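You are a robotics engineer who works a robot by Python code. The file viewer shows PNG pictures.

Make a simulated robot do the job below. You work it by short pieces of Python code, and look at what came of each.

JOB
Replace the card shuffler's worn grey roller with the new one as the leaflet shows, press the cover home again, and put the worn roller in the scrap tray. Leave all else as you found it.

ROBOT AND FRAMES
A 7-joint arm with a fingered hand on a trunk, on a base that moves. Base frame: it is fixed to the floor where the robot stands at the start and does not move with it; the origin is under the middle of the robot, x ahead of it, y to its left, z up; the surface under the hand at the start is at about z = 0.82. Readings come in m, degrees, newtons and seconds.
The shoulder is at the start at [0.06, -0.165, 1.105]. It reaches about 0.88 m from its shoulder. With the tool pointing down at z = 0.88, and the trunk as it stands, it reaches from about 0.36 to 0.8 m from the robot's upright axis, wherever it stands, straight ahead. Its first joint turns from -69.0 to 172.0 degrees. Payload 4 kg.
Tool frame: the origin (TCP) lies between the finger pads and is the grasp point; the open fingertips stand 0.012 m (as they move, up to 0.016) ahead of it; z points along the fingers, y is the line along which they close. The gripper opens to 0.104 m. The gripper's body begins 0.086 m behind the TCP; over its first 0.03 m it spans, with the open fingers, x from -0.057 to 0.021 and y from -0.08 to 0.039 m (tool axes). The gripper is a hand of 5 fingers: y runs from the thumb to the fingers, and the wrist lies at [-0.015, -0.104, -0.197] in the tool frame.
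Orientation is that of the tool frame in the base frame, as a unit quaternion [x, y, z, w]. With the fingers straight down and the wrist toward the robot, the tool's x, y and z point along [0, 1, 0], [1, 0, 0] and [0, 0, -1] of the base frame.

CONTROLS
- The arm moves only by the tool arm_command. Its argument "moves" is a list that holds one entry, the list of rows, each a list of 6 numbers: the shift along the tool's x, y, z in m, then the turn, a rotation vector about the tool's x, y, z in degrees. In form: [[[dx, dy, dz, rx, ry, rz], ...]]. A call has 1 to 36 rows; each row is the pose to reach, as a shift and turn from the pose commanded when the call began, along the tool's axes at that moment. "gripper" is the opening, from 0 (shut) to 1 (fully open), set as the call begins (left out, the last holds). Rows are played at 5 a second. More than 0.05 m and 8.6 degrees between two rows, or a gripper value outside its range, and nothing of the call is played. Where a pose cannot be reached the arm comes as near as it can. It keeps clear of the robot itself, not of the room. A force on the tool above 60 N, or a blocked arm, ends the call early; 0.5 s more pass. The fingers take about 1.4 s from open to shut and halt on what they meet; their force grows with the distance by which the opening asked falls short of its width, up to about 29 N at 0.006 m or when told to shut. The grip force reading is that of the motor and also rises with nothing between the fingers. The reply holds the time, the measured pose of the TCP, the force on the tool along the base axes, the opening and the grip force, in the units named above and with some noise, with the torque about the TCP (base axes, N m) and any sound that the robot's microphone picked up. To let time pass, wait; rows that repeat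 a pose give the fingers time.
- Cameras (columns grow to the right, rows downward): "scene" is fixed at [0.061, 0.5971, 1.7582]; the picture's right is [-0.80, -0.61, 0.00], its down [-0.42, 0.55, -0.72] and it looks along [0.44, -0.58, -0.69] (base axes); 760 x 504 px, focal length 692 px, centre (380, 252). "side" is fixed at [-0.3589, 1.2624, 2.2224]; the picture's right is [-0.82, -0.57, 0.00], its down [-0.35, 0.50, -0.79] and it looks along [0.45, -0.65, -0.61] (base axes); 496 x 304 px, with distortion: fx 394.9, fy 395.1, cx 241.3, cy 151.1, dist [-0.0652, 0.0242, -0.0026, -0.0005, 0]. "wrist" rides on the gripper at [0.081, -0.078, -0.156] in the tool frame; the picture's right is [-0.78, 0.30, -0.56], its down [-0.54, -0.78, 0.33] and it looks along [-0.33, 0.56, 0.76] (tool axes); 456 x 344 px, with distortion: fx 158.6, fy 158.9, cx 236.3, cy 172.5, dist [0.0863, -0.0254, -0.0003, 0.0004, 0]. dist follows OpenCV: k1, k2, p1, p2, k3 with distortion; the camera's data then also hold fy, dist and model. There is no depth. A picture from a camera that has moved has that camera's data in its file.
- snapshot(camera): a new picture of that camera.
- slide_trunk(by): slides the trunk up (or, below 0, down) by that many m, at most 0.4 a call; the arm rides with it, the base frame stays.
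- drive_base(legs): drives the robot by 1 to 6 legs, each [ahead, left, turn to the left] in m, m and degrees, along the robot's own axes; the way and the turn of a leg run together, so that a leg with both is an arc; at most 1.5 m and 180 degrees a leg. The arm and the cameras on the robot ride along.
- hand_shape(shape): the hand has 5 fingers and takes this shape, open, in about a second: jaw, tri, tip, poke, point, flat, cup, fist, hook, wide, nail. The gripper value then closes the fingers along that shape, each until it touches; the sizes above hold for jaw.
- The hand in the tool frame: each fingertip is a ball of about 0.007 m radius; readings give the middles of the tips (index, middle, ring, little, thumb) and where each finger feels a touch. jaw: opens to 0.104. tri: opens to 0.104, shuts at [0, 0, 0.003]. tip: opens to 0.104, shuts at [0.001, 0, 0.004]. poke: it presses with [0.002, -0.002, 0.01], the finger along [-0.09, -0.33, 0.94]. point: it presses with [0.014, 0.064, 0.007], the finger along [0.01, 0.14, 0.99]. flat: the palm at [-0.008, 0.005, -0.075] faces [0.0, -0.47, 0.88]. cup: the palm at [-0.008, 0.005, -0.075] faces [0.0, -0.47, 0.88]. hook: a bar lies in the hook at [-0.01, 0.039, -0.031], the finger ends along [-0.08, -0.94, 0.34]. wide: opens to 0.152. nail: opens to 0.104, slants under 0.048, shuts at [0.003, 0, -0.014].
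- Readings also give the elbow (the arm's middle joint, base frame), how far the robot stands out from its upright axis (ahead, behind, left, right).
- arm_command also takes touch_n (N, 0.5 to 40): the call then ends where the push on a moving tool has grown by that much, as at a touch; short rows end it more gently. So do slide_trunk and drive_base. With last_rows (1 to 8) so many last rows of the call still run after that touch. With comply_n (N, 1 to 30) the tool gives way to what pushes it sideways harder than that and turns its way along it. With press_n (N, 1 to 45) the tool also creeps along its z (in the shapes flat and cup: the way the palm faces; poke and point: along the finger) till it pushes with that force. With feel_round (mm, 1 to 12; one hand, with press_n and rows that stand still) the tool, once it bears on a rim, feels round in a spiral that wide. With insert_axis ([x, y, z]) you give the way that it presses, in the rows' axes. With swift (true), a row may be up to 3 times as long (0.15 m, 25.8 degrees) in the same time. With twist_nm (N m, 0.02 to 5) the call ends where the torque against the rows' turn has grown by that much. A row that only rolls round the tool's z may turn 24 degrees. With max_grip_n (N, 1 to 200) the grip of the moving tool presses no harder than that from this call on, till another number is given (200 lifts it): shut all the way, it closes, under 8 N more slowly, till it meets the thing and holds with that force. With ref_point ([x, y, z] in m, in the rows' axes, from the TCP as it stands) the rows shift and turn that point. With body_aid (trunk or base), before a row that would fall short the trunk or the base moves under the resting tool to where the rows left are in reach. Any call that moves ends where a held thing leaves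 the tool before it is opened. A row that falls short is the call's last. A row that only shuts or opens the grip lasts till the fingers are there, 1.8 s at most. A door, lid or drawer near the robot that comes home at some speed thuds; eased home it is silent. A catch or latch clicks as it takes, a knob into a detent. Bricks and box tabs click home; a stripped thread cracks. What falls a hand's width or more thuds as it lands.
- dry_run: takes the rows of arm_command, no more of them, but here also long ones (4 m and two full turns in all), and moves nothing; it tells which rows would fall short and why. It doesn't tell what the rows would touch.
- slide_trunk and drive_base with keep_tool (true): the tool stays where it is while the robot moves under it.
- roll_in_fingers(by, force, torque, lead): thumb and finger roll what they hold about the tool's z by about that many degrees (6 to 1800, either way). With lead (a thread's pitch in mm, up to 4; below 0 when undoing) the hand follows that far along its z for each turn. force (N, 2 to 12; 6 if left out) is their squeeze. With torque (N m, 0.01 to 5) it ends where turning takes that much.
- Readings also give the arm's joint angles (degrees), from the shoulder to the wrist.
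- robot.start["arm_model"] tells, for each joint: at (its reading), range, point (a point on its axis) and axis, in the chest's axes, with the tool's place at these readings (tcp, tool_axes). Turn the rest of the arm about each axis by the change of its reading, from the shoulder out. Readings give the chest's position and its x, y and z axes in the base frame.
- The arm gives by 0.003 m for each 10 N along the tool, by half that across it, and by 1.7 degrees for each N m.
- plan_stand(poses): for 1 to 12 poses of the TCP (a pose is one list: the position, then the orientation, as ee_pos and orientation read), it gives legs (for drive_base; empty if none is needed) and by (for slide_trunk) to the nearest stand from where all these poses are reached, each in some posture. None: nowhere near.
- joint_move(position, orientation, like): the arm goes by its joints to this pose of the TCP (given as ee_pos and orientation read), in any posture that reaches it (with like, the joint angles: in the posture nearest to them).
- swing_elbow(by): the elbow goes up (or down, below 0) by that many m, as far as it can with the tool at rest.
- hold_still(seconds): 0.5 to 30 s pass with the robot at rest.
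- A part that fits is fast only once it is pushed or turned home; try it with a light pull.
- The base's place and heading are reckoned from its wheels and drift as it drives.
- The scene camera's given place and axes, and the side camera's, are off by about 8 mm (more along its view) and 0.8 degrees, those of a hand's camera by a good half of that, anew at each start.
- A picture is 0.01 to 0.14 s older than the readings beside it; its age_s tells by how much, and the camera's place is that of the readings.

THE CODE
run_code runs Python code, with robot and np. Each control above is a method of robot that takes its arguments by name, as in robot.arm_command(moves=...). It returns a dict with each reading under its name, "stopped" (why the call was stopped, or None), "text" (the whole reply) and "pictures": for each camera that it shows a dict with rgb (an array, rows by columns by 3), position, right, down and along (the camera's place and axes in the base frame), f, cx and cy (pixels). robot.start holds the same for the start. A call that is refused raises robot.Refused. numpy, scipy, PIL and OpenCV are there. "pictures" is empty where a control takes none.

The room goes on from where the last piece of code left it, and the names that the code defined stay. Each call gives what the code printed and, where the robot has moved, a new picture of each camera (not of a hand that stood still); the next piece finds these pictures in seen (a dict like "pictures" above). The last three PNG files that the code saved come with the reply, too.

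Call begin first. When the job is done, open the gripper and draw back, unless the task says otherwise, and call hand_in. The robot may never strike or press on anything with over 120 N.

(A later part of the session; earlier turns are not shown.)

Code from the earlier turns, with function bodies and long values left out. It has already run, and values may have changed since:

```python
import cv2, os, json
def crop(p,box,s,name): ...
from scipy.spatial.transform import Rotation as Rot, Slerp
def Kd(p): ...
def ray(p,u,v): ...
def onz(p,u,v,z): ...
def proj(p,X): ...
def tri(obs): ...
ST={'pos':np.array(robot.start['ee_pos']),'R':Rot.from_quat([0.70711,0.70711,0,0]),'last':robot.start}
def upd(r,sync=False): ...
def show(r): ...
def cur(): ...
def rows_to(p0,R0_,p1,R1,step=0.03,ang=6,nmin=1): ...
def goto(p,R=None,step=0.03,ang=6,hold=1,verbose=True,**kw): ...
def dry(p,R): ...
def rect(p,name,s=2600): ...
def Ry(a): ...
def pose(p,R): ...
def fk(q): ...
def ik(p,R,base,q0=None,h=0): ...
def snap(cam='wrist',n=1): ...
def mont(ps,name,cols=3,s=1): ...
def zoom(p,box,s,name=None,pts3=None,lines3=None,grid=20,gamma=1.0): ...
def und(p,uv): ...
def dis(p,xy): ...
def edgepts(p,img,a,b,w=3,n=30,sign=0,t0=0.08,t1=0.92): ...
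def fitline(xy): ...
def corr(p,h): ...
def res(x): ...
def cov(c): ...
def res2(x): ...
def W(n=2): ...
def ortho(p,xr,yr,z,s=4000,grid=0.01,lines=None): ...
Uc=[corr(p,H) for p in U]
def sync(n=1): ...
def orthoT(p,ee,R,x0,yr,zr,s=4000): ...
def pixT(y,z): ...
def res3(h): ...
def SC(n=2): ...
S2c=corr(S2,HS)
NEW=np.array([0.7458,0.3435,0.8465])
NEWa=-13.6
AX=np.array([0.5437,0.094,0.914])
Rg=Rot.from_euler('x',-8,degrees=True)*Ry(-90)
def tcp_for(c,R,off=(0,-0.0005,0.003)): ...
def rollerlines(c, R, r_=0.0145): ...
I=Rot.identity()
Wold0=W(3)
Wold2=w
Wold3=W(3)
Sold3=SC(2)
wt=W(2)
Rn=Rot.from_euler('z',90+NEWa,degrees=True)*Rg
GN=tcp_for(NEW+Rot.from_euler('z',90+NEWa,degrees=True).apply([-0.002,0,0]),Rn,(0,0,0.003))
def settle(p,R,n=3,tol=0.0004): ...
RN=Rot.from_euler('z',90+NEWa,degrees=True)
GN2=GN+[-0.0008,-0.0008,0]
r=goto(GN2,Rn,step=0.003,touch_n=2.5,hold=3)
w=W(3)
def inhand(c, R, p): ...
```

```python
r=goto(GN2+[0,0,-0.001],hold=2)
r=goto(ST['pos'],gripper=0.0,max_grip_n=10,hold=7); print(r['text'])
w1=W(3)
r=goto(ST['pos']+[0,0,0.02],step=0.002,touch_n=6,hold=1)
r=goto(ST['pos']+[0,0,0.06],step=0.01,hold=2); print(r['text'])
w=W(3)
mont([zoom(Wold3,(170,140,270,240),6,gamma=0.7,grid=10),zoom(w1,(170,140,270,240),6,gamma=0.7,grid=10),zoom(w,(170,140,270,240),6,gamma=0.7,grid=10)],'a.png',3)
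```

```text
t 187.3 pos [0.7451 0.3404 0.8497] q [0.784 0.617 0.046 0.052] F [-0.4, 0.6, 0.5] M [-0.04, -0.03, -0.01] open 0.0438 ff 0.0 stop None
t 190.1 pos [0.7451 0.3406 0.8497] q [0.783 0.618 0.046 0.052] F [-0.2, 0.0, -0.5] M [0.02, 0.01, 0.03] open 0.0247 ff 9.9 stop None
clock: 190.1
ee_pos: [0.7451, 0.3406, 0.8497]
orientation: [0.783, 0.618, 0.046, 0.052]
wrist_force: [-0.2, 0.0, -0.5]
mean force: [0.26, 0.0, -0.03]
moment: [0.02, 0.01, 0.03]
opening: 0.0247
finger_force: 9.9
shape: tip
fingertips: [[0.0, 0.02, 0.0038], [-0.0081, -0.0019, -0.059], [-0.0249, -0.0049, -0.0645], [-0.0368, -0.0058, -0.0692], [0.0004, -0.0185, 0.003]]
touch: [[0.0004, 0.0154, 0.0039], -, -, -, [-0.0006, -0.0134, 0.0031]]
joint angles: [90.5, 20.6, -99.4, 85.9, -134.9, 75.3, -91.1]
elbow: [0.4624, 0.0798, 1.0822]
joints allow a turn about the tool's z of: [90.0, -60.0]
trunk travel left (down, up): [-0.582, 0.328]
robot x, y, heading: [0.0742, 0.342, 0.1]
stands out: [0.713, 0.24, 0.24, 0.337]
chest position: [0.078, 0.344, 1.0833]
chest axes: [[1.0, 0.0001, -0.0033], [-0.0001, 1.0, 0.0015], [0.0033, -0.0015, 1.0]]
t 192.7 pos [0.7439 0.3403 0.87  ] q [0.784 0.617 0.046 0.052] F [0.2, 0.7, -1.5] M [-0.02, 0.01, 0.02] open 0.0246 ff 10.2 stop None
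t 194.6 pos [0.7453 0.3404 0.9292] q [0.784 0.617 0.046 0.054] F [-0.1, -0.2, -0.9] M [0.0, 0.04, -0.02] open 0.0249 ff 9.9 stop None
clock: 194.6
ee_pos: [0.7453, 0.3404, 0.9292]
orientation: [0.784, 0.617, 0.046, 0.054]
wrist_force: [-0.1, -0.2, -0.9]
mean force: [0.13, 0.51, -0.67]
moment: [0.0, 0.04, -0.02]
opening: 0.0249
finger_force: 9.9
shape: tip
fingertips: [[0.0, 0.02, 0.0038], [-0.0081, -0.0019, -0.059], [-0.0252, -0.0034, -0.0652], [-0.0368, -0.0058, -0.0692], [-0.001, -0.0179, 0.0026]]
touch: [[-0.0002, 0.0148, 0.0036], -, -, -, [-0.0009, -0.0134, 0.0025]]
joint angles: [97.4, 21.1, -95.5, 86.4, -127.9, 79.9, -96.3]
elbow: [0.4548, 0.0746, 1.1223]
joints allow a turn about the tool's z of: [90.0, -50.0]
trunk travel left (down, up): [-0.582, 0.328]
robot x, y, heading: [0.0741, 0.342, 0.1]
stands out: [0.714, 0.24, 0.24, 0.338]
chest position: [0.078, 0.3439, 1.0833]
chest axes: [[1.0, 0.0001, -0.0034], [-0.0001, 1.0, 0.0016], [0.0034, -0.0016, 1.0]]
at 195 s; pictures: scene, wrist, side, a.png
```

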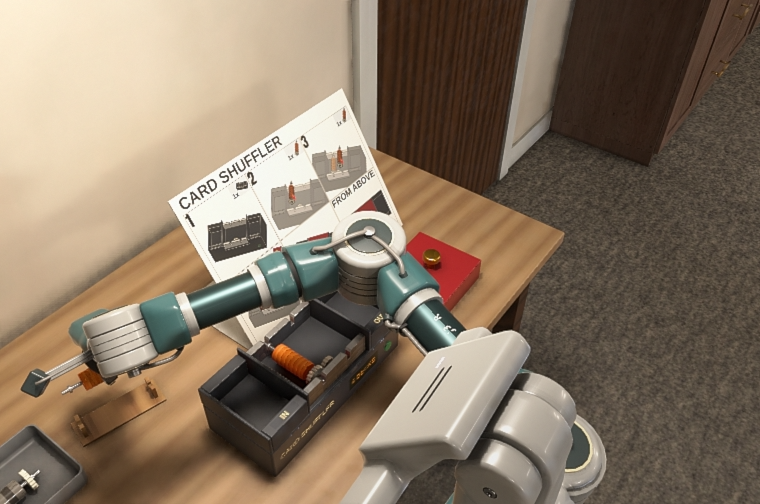

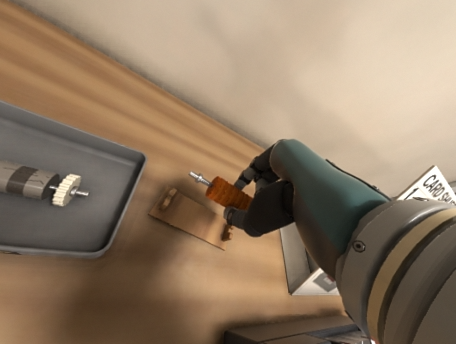

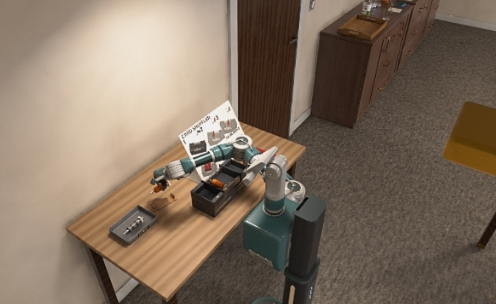

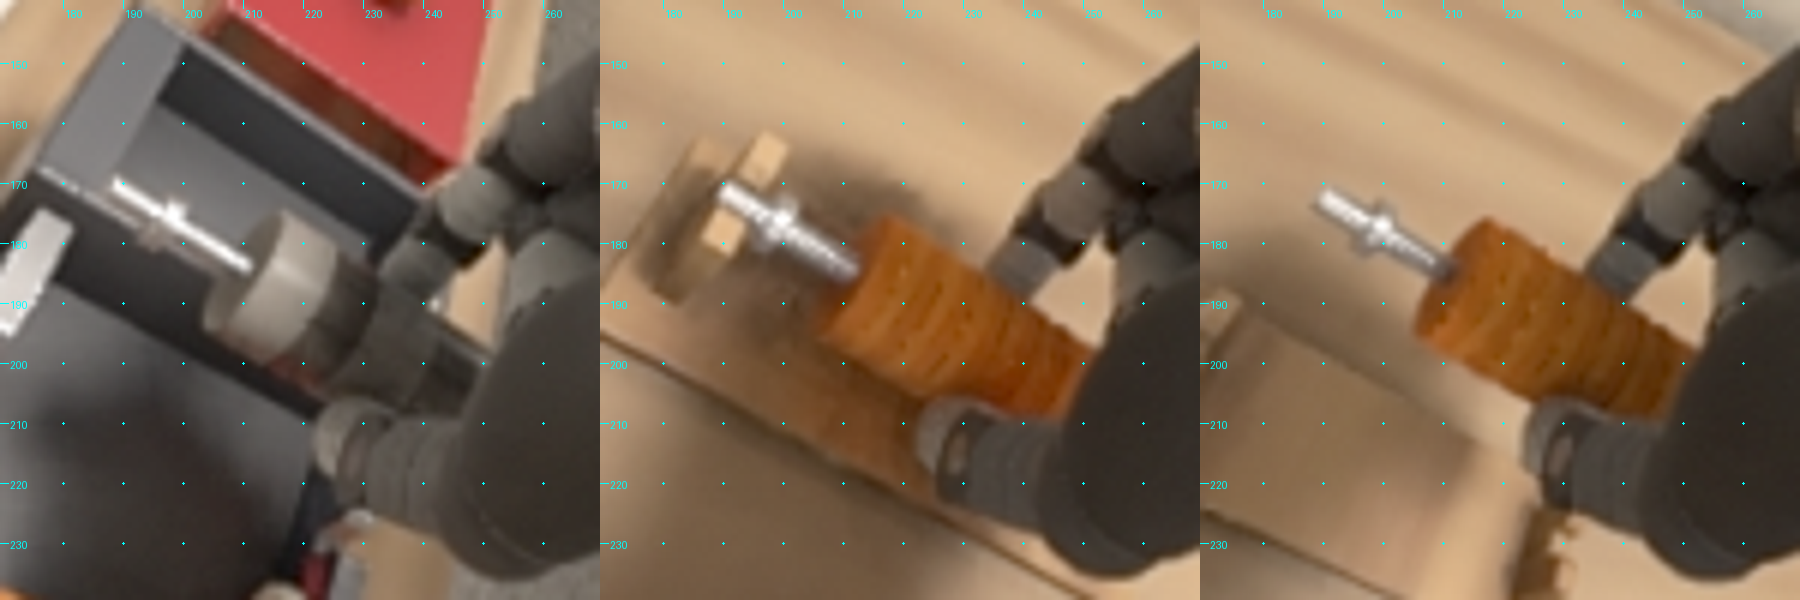

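```python
r=goto([0.70,0.33,1.01],step=0.02,hold=0)
r=goto([0.58,0.20,1.015],Rot.from_euler('z',30,degrees=True)*Rg,step=0.02,ang=4,hold=0)
Rold=Rot.from_quat(Wold3['q'])
r=goto(Wold3['ee'],Rold,step=0.02,ang=4,hold=2)
settle(Wold3['ee'],Rold,n=1)
print(Wold3['ee'],Wold3['q'],ST['last']['joint angles'],ST['last']['trunk travel left (down, up)'])
w=W(3); sc=SC(3)
mont([zoom(Wold3,(170,140,270,240),7,gamma=0.7,grid=10),zoom(w,(170,140,270,240),7,gamma=0.7,grid=10),zoom(Sold3,(270,250,370,350),7,gamma=0.7,grid=10),zoom(sc,(270,250,370,350),7,gamma=0.7,grid=10)],'a.png',2)
```

```text
t 196.1 pos [0.7007 0.3303 1.0116] q [0.784 0.617 0.046 0.054] F [-1.4, 0.1, 0.6] M [0.01, 0.01, -0.01] open 0.024 ff 10.2 stop None
t 199.0 pos [0.5799 0.1995 1.0158] q [0.964 0.257 0.019 0.067] F [-0.6, -0.6, -1.1] M [-0.01, 0.01, -0.02] open 0.024 ff 9.6 stop None
t 201.1 pos [0.5439 0.0932 1.0049] q [ 0.998 -0.001 -0.002  0.065] F [0.4, 0.0, -0.8] M [0.02, -0.01, -0.02] open 0.024 ff 9.7 stop None
t 202.3 pos [0.5438 0.0934 1.0069] q [ 0.998 -0.006 -0.001  0.068] F [0.5, 0.5, -1.3] M [0.0, 0.03, 0.02] open 0.0239 ff 10.1 stop None
[0.5435 0.0937 1.0058] [ 0.998 -0.003 -0.002  0.067] [135.5, 38.1, -129.4, 110.7, -84.2, 110.4, -34.4] [-0.582, 0.328]
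at 202 s; pictures: scene, wrist, side, a.png
```

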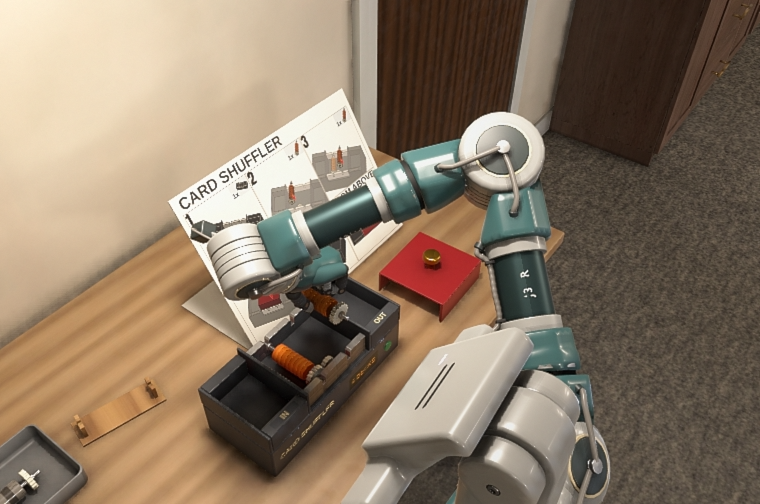

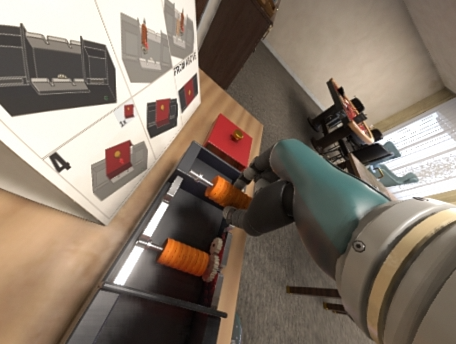

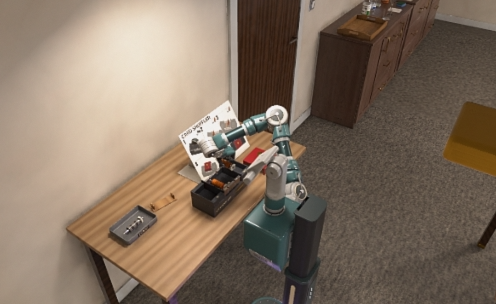

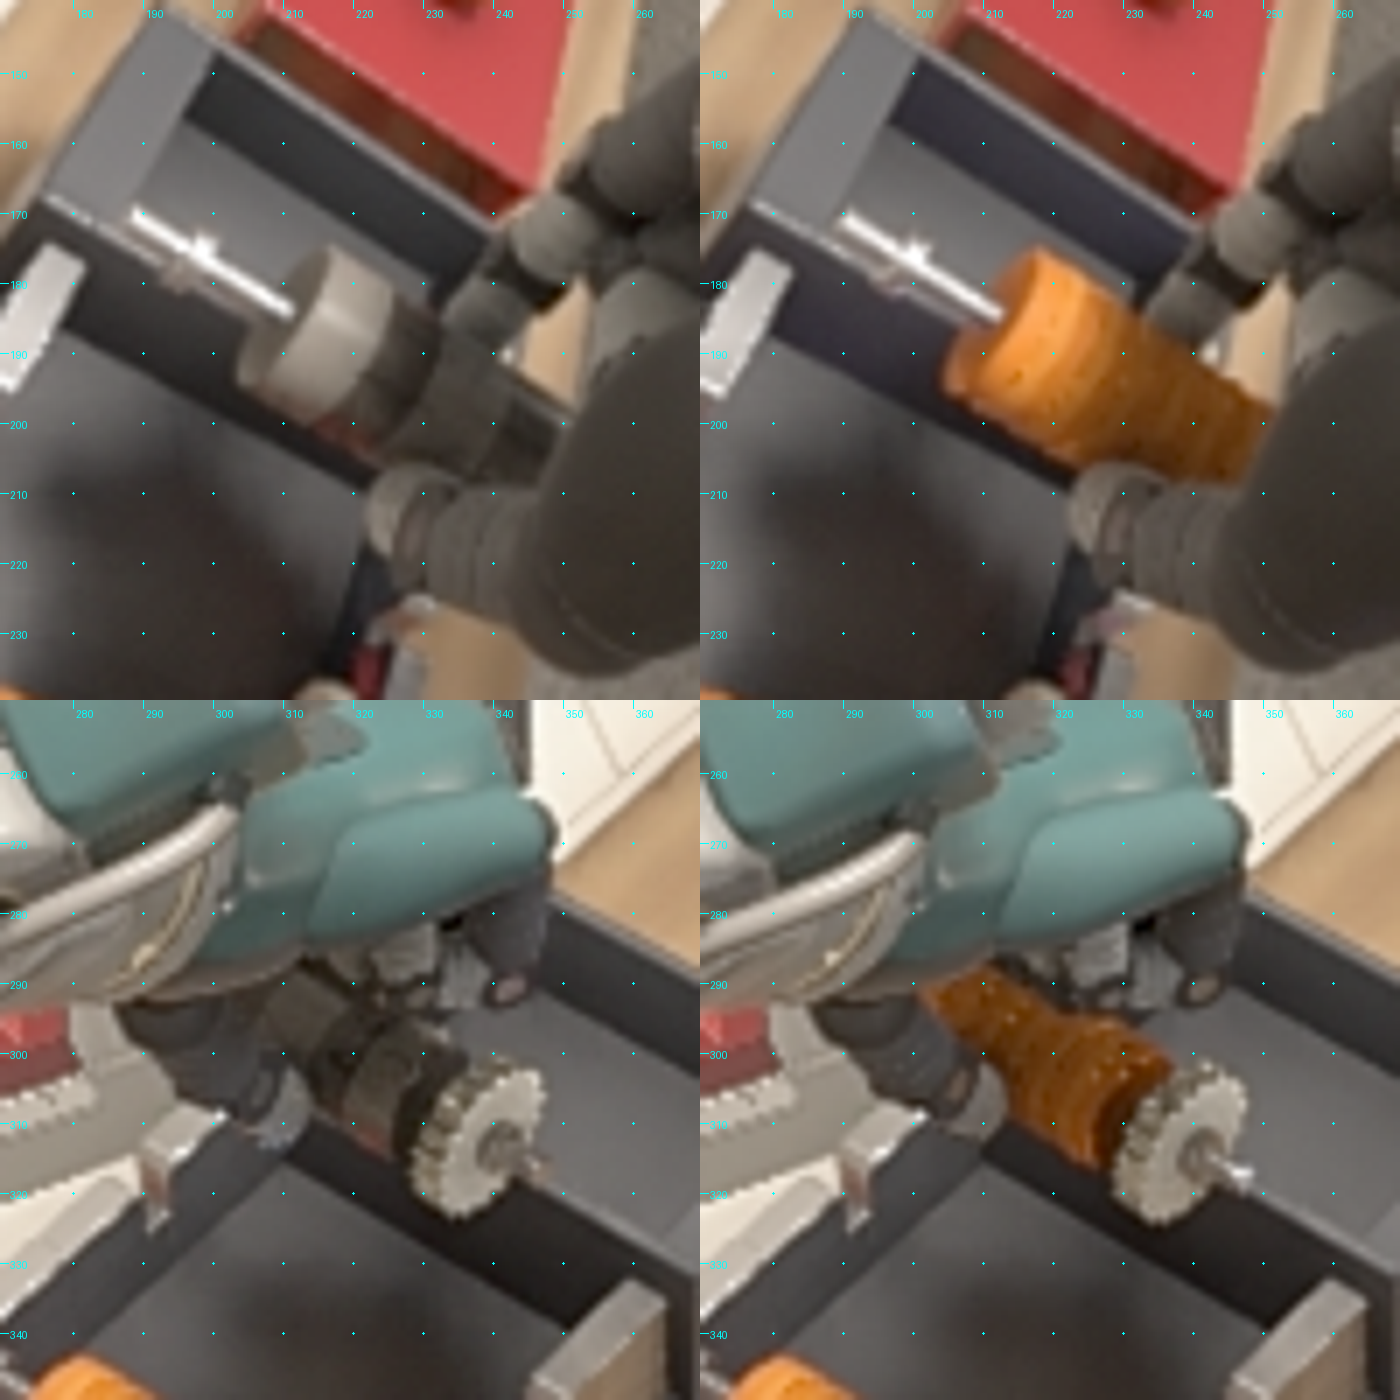

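```python
S_old2=None
Rold=Rot.from_quat(Wold2['q'])
r=goto([0.5427,0.0940,0.96],Rold,step=0.01,hold=1)
r=goto([0.5427,0.0940,0.9365],Rold,step=0.003,touch_n=2.5,hold=3)
print(Wold2['ee'],Wold2['q'])
w=W(3); sc=SC(3)
mont([zoom(Wold2,(170,145,240,215),10,gamma=0.7,grid=10),zoom(w,(170,145,240,215),10,gamma=0.7,grid=10),zoom(S2c,(300,315,370,385),10,gamma=0.7,grid=10),zoom(sc,(300,315,370,385),10,gamma=0.7,grid=10)],'a.png',2)
```

```text
t 203.8 pos [0.543  0.0929 0.9613] q [ 0.998 -0.006 -0.001  0.068] F [0.2, 0.2, -0.4] M [0.01, 0.0, 0.01] open 0.0239 ff 9.6 stop None
t 206.2 pos [0.5431 0.0947 0.938 ] q [ 0.998 -0.006 -0.001  0.068] F [0.3, -1.3, -1.4] M [-0.01, -0.01, -0.01] open 0.0239 ff 9.6 stop None
[0.5412 0.0937 0.9365] [ 0.998 -0.003 -0.002  0.067]
at 206 s; pictures: scene, wrist, side, a.png
```

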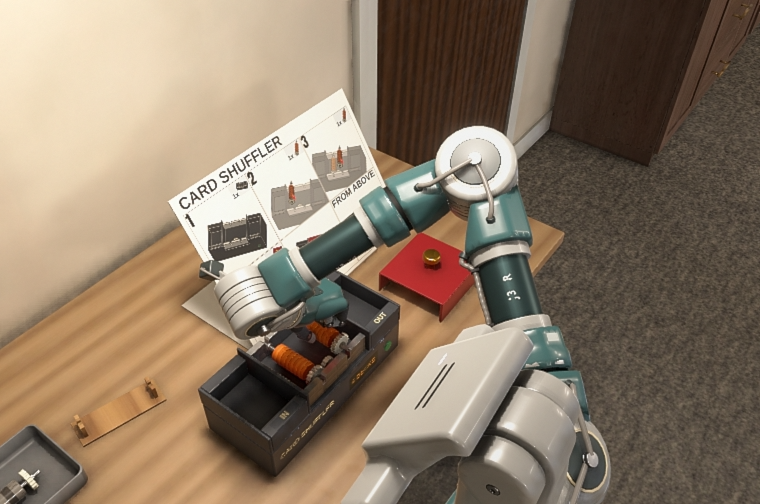

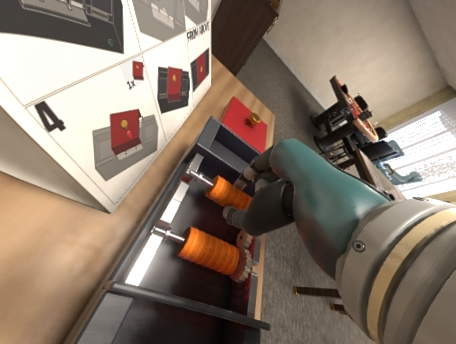

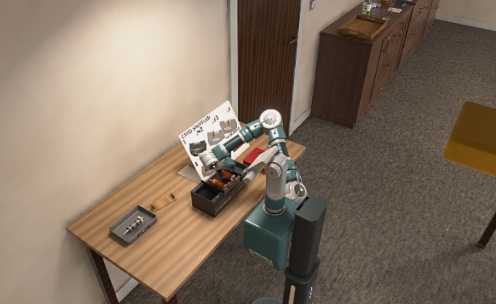

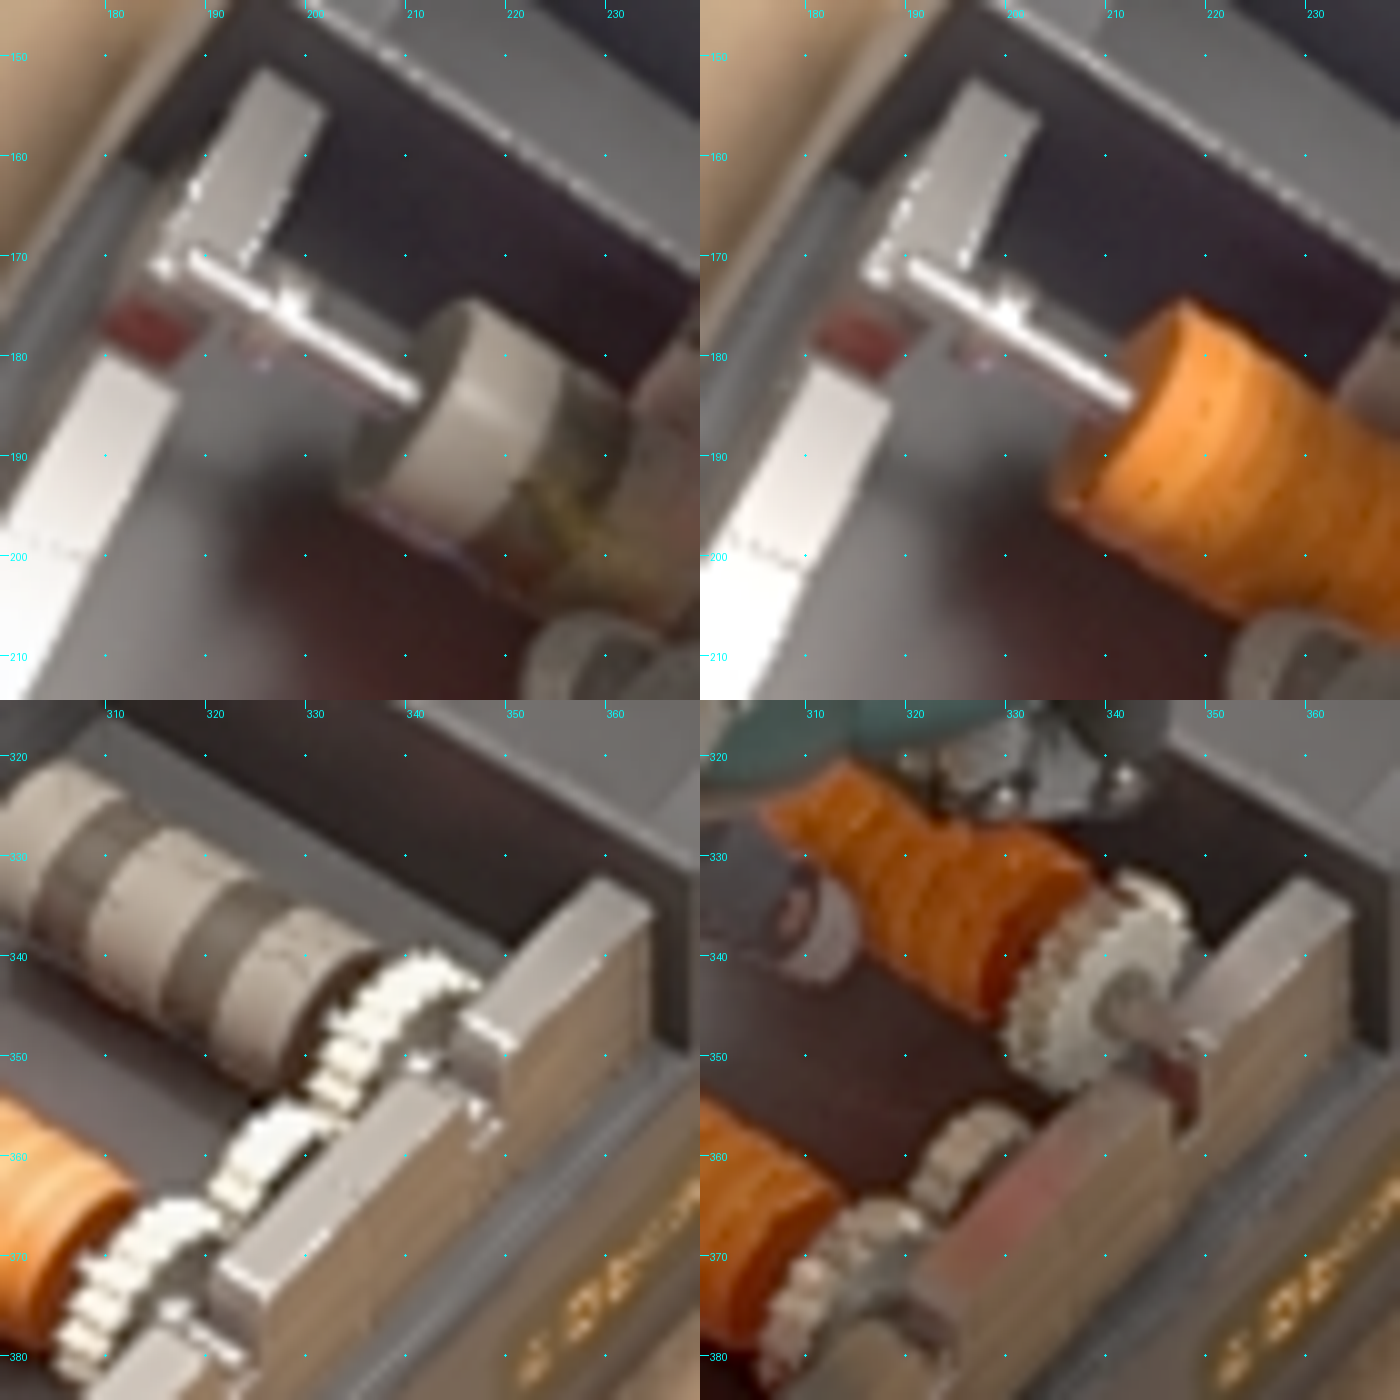

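```python
r=goto([0.5429,0.0936,0.9135],Rold,step=0.001,touch_n=3,hold=2); print(r['text'])
w=W(3); sc=SC(3)
mont([zoom(Wold0,(170,145,240,215),10,gamma=0.7,grid=10),zoom(w,(170,145,240,215),10,gamma=0.7,grid=10),zoom(S2c,(300,315,370,385),10,gamma=0.7,grid=10),zoom(sc,(300,315,370,385),10,gamma=0.7,grid=10)],'a.png',2)
```

```text
t 209.2 pos [0.5429 0.0938 0.9294] q [ 0.998 -0.006 -0.001  0.068] F [0.8, 1.4, -0.3] M [0.01, -0.01, -0.01] open 0.0239 ff 10.1 stop stopped in row 12: the force on the tool changed by as much as was asked; the commanded pose now lies on the row's line, as far along as the tool got
clock: 209.2
ee_pos: [0.5429, 0.0938, 0.9294]
orientation: [0.998, -0.006, -0.001, 0.068]
wrist_force: [0.8, 1.4, -0.3]
moment: [0.01, -0.01, -0.01]
opening: 0.0239
finger_force: 10.1
shape: tip
fingertips: [[-0.0001, 0.0189, 0.0028], [-0.0081, -0.0019, -0.059], [-0.0252, -0.0034, -0.0652], [-0.0368, -0.0058, -0.0692], [-0.0006, -0.0174, 0.0029]]
touch: [[-0.0008, 0.0154, 0.0051], -, -, -, [0.0006, -0.0135, 0.0038]]
joint angles: [126.8, 38.0, -131.9, 113.4, -89.7, 104.7, -27.2]
elbow: [0.3683, -0.0176, 1.2402]
joints allow a turn about the tool's z of: [220.0, -120.0]
trunk travel left (down, up): [-0.581, 0.329]
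robot x, y, heading: [0.0741, 0.342, 0.1]
stands out: [0.506, 0.24, 0.24, 0.443]
chest position: [0.077, 0.342, 1.0859]
chest axes: [[1.0, 0.0001, -0.0025], [-0.0001, 1.0, 0.0023], [0.0025, -0.0023, 1.0]]
stopped in row 12: the force on the tool changed by as much as was asked; the commanded pose now lies on the row's line, as far along as the tool got
at 209 s; pictures: scene, wrist, side, a.png
```

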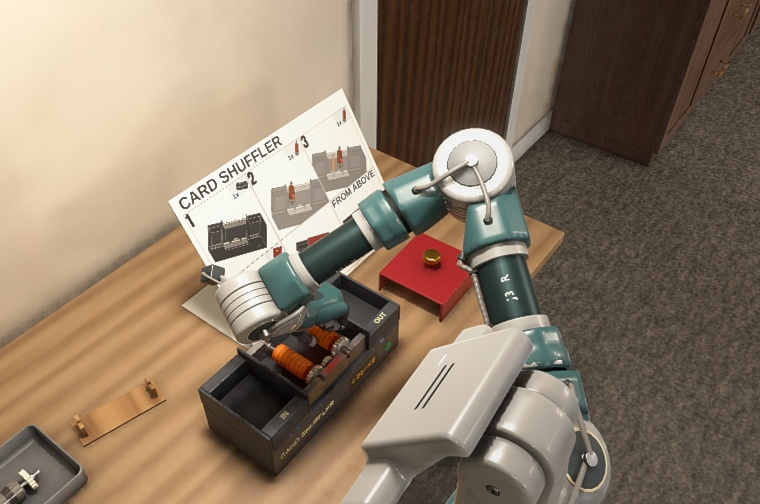

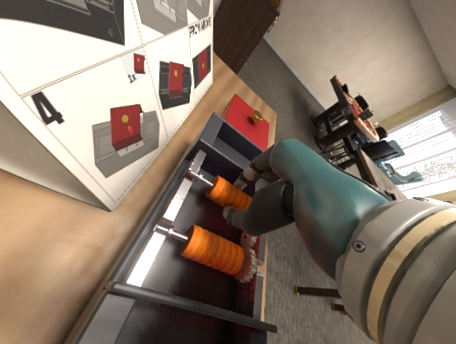

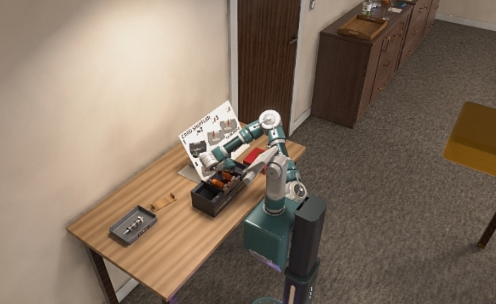

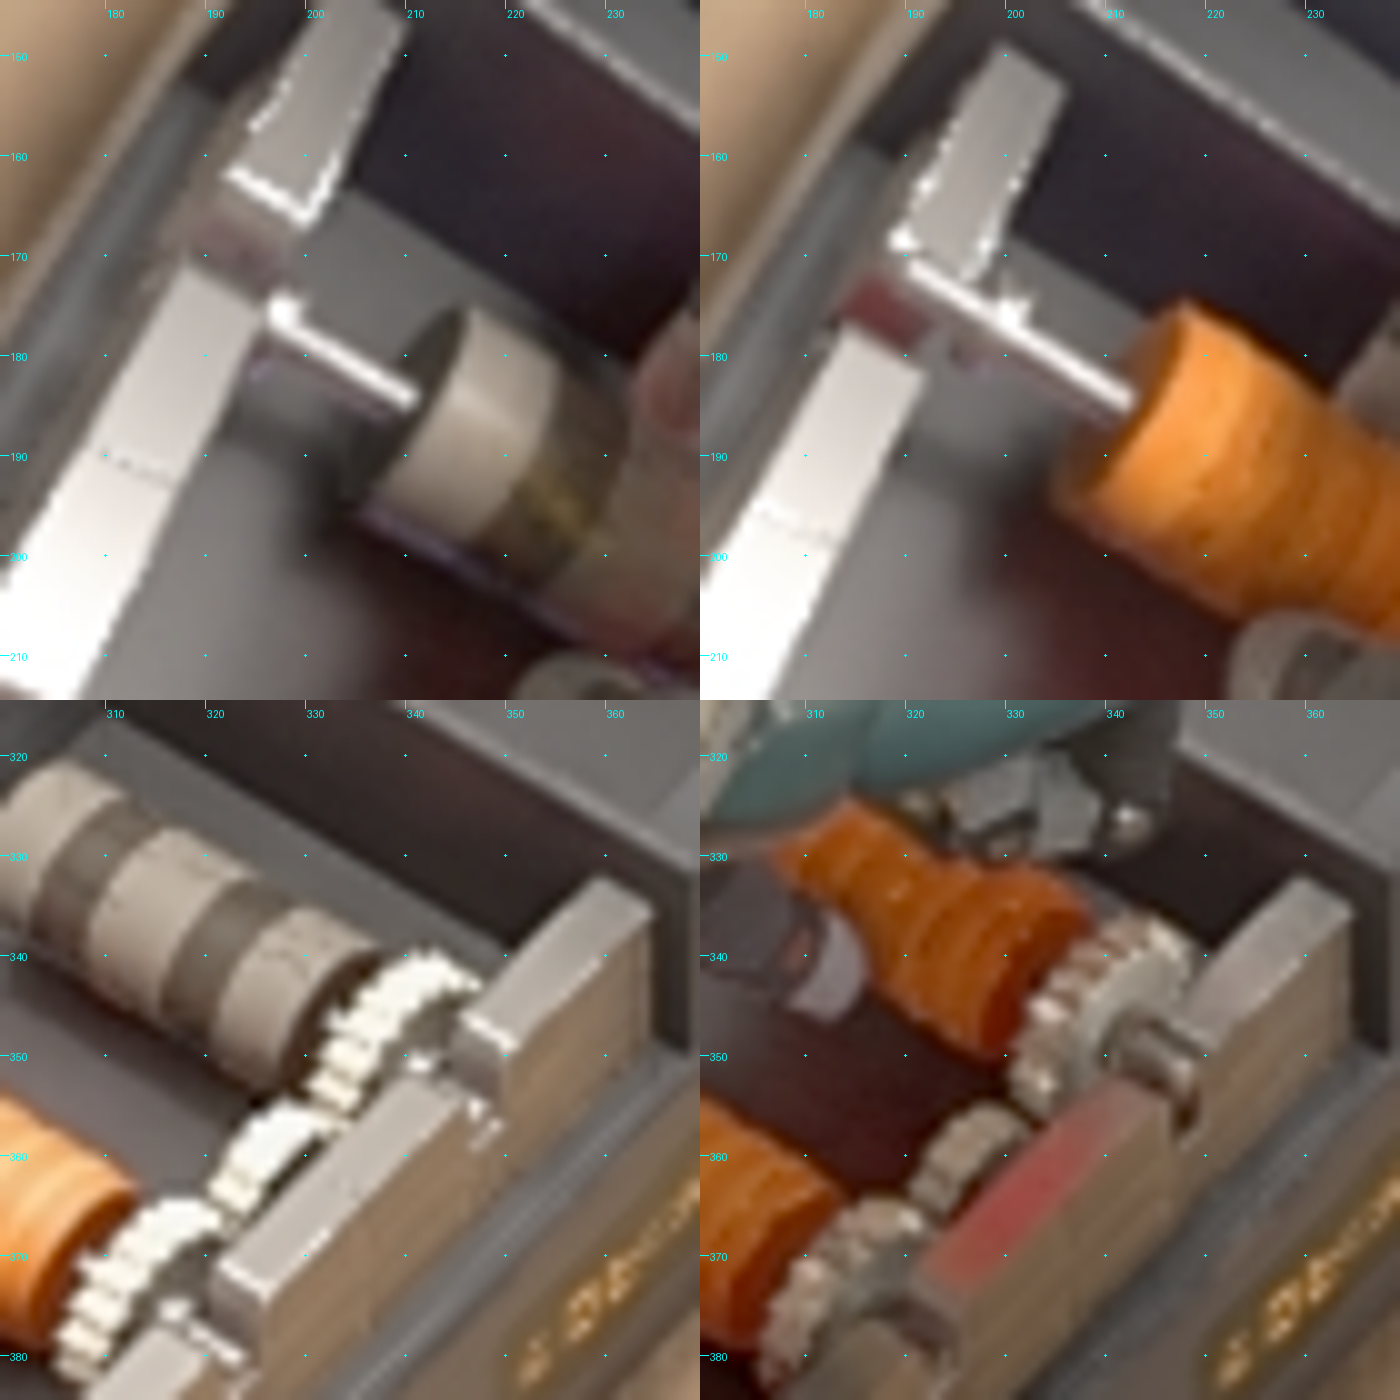

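```python
r=robot.hold_still(seconds=1.0); ST['last']=r; print(r['mean force'],r['moment'])
def stepd(p,R=None,hold=3):
    r=goto(p,R,hold=hold,verbose=False); print(np.array(p),'->',np.array(r['ee_pos']),'F',r.get('mean force'),'M',r['moment'],r['opening'],r.get('heard'),r['stopped']); return r
pc=ST['pos'].copy(); print(pc)
for dz in (0,-0.001,-0.002,-0.003,-0.004):
    r=stepd(pc+[0.0003,0.0008,dz])
    if np.linalg.norm(np.array(r['mean force'])-[0,0,-0.8])>3: break
w=W(3); sc=SC(3)
mont([zoom(w,(170,145,240,215),10,gamma=0.7,grid=10),zoom(sc,(300,315,370,385),10,gamma=0.7,grid=10)],'a.png',2)
```

```text
[-0.49, 1.38, -0.59] [0.02, 0.0, -0.05]
[0.5429 0.0938 0.9294]
[0.5432 0.0946 0.9294] -> [0.5427 0.0942 0.9297] F [0.23, 0.3, -0.83] M [-0.01, 0.0, -0.02] 0.0237 None None
[0.5432 0.0946 0.9284] -> [0.543  0.0943 0.9292] F [-0.65, 0.62, -0.07] M [-0.01, 0.01, 0.02] 0.0237 None None
[0.5432 0.0946 0.9274] -> [0.5442 0.0949 0.9268] F [-0.37, -0.11, -0.55] M [-0.01, -0.02, 0.0] 0.0237 None None
[0.5432 0.0946 0.9264] -> [0.543  0.0929 0.9272] F [-0.42, 0.53, -0.48] M [0.01, -0.04, -0.02] 0.0237 None None
[0.5432 0.0946 0.9254] -> [0.5448 0.0954 0.9249] F [0.58, 1.78, 0.04] M [0.01, 0.01, 0.02] 0.0237 None None
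at 215 s; pictures: scene, wrist, side, a.png
```

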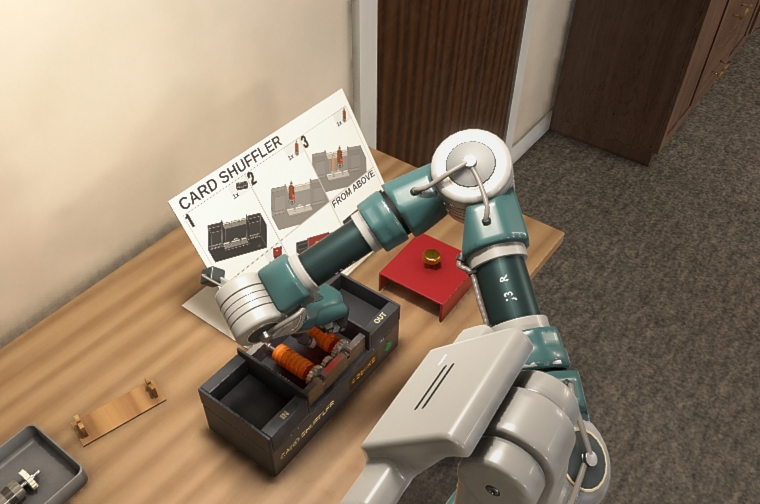

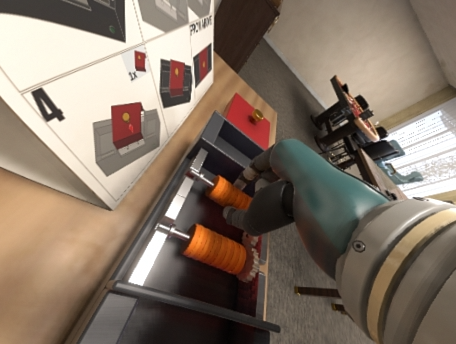

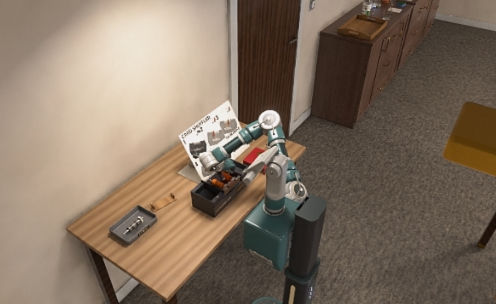

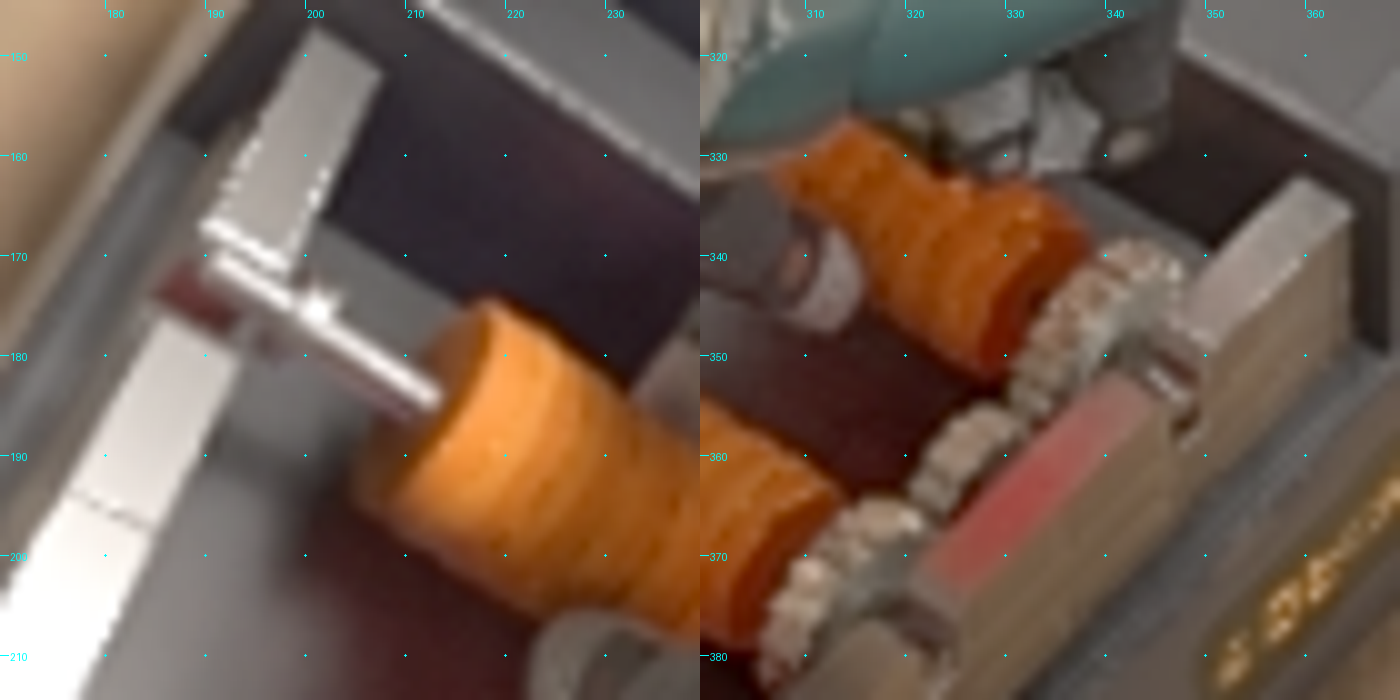

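```python
pp=np.array([0.5430,0.0952,0.9254])
for i in range(12):
    pp[2]-=0.001
    r=stepd(pp.copy())
    F=np.array(r['mean force'])
    if abs(F[1])>1.2: pp[1]+=np.sign(F[1])*0.0003
    if abs(F[0])>1.2: pp[0]+=np.sign(F[0])*0.0003
    if F[2]>2.5 or np.linalg.norm(F)>6: break
w=W(3); sc=SC(3)
mont([zoom(Wold0,(170,145,240,215),10,gamma=0.7,grid=10),zoom(w,(170,145,240,215),10,gamma=0.7,grid=10),zoom(S2c,(300,315,370,385),10,gamma=0.7,grid=10),zoom(sc,(300,315,370,385),10,gamma=0.7,grid=10)],'a.png',2)
```

```text
[0.543  0.0952 0.9244] -> [0.5425 0.0945 0.9255] F [0.36, 0.18, -0.11] M [-0.03, -0.01, 0.02] 0.0237 None None
[0.543  0.0952 0.9234] -> [0.5426 0.0948 0.9232] F [0.08, 0.81, 0.92] M [0.0, -0.04, 0.01] 0.0237 None None
[0.543  0.0952 0.9224] -> [0.5423 0.0947 0.9231] F [0.06, 1.69, 1.64] M [0.02, -0.05, -0.04] 0.0237 None None
[0.543  0.0955 0.9214] -> [0.543  0.0942 0.921 ] F [0.31, 1.35, -0.2] M [-0.02, 0.01, 0.03] 0.0238 None None
[0.543  0.0958 0.9204] -> [0.5436 0.0952 0.9207] F [-0.37, 1.11, -0.21] M [0.02, -0.05, -0.02] 0.0238 None None
[0.543  0.0958 0.9194] -> [0.544  0.0955 0.9189] F [-0.06, 0.89, -0.07] M [0.03, 0.07, 0.02] 0.0238 None None
[0.543  0.0958 0.9184] -> [0.5436 0.095  0.9181] F [-0.2, 1.58, 0.08] M [0.02, 0.01, 0.02] 0.0238 None None
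[0.543  0.0961 0.9174] -> [0.5436 0.095  0.918 ] F [-0.47, 0.66, 1.16] M [0.01, -0.02, 0.0] 0.0238 None None
[0.543  0.0961 0.9164] -> [0.5436 0.0954 0.9177] F [-0.15, -0.35, 3.45] M [-0.02, 0.03, 0.02] 0.0241 None None
at 223 s; pictures: scene, wrist, side, a.png
```

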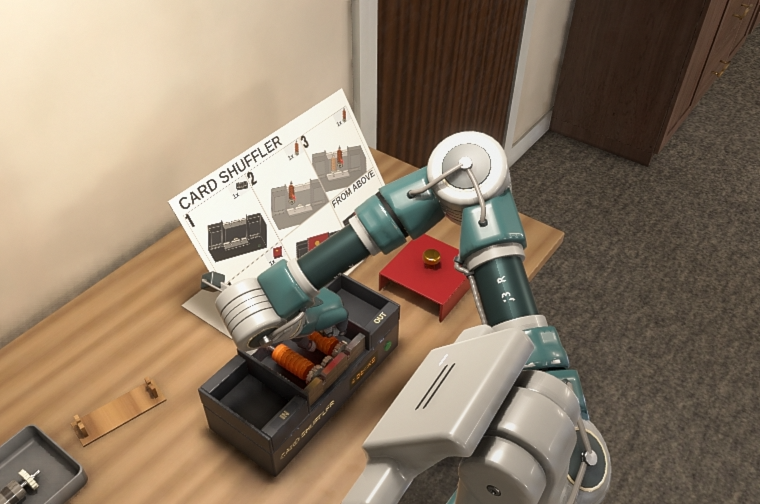

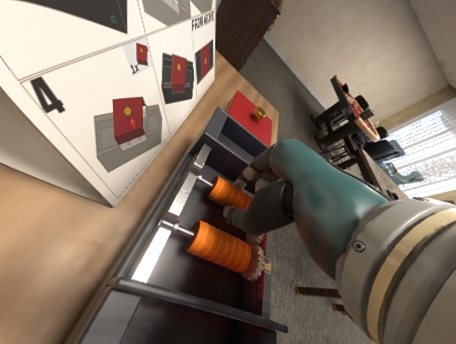

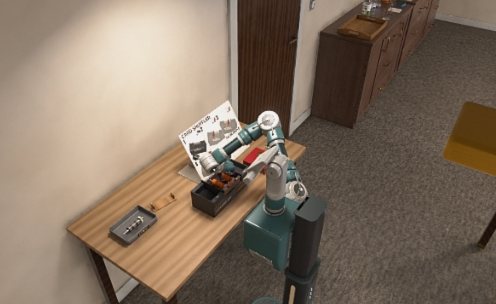

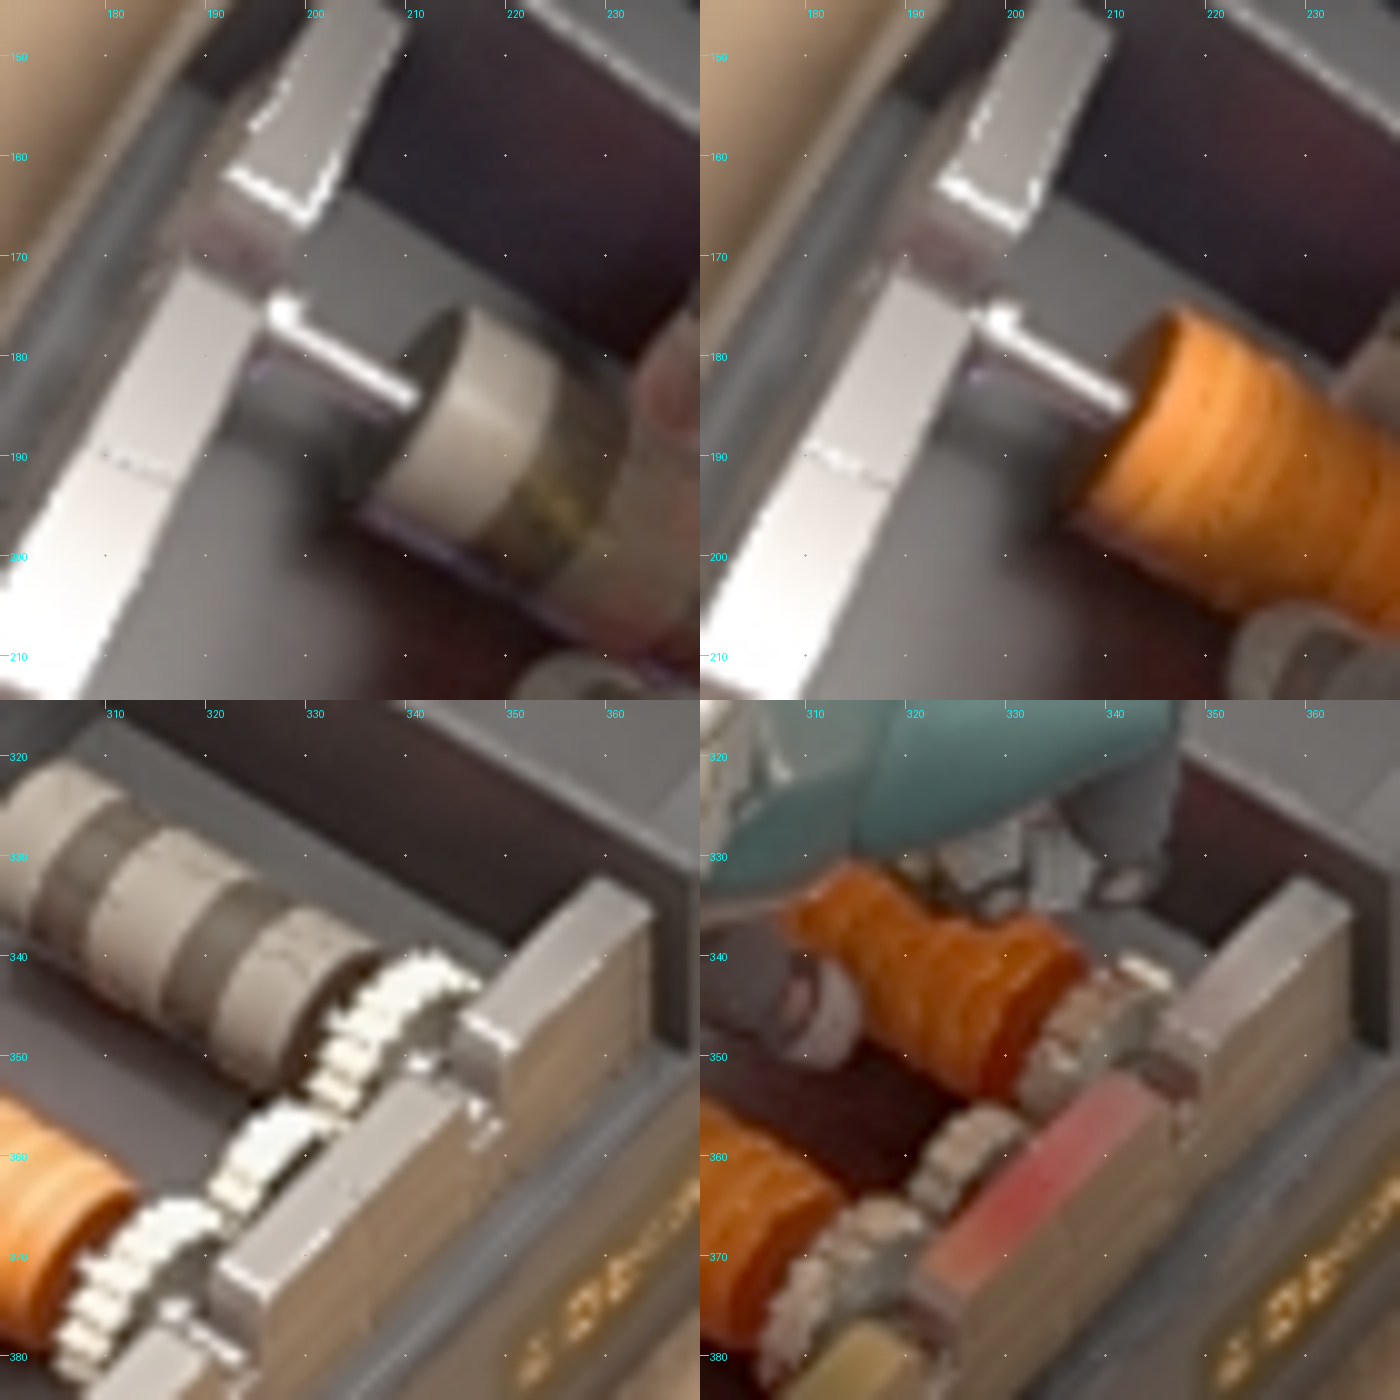

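```python
r=goto(pp+[0,0,0.0005],hold=1)
r=goto(ST['pos'],gripper=0.33,hold=6); print(r['text'])
r=goto(ST['pos']+[0,0,0.04],step=0.003,touch_n=4,hold=1); print(r.get('heard'))
if not r['stopped']:
    r=goto([0.54,0.09,0.985],step=0.015,hold=0)
    U2=[]
    for p,a in [([0.47,0.02,0.985],-90),([0.46,0.06,0.965],-90),([0.55,0.03,0.965],-45)]:
        r=goto(p,Ry(a),hold=4); U2.append(W(3))
    S3=SC(3)
    mont([ortho(p,(0.465,0.62),(0.045,0.185),0.914) for p in U2+[Uc[0],Uc[2],Uc[3]]],'a.png')
    mont([zoom(S2c,(250,295,370,405),7,grid=0),zoom(S3,(250,295,370,405),7,grid=0)],'b.png',2)
```

```text
t 223.4 pos [0.5436 0.0954 0.9177] q [ 0.998 -0.007  0.     0.069] F [-1.5, -1.7, 2.5] M [0.02, 0.03, 0.03] open 0.0241 ff 9.5 stop None
t 226.2 pos [0.5439 0.0953 0.9181] q [ 0.998 -0.006  0.     0.067] F [0.3, -0.4, 0.1] M [0.0, -0.03, 0.02] open 0.0335 ff 0.1 stop None
clock: 226.2
ee_pos: [0.5439, 0.0953, 0.9181]
orientation: [0.998, -0.006, 0.0, 0.067]
wrist_force: [0.3, -0.4, 0.1]
mean force: [-0.1, -0.07, 0.01]
moment: [0.0, -0.03, 0.02]
opening: 0.0335
finger_force: 0.1
shape: tip
fingertips: [[0.0005, 0.0238, 0.0038], [-0.0085, -0.0031, -0.0473], [-0.0255, -0.0073, -0.0557], [-0.0363, -0.0079, -0.0612], [0.0, -0.0256, 0.0038]]
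joint angles: [125.3, 37.5, -132.0, 113.4, -90.4, 104.0, -26.0]
elbow: [0.3667, -0.0152, 1.2356]
joints allow a turn about the tool's z of: [220.0, -120.0]
trunk travel left (down, up): [-0.581, 0.329]
robot x, y, heading: [0.0742, 0.342, 0.1]
stands out: [0.506, 0.24, 0.24, 0.441]
chest position: [0.077, 0.3417, 1.0859]
chest axes: [[1.0, 0.0001, -0.0025], [-0.0001, 1.0, 0.0025], [0.0025, -0.0025, 1.0]]
t 229.4 pos [0.5439 0.0968 0.955 ] q [ 0.998 -0.006  0.     0.067] F [0.4, 0.3, -0.1] M [-0.03, 0.01, 0.0] open 0.0337 ff 0.0 stop None
None
t 230.3 pos [0.5399 0.0886 0.9832] q [ 0.998 -0.006  0.     0.067] F [0.4, -0.2, -0.7] M [0.0, -0.01, -0.01] open 0.0337 ff 0.0 stop None
t 231.9 pos [0.4703 0.02   0.9845] q [ 1.     0.004  0.001 -0.001] F [-0.1, 0.2, -0.4] M [0.0, -0.04, -0.01] open 0.0337 ff 0.1 stop None
t 233.2 pos [0.4591 0.0604 0.9633] q [1.    0.002 0.    0.   ] F [0.3, 1.0, -0.2] M [-0.01, -0.01, 0.01] open 0.0337 ff 0.1 stop None
t 235.7 pos [0.5494 0.0289 0.9633] q [ 0.924  0.383 -0.001  0.002] F [0.2, 0.2, 0.2] M [-0.02, 0.02, 0.02] open 0.0337 ff 0.0 stop None
at 236 s; pictures: scene, wrist, side, a.png, b.png
```

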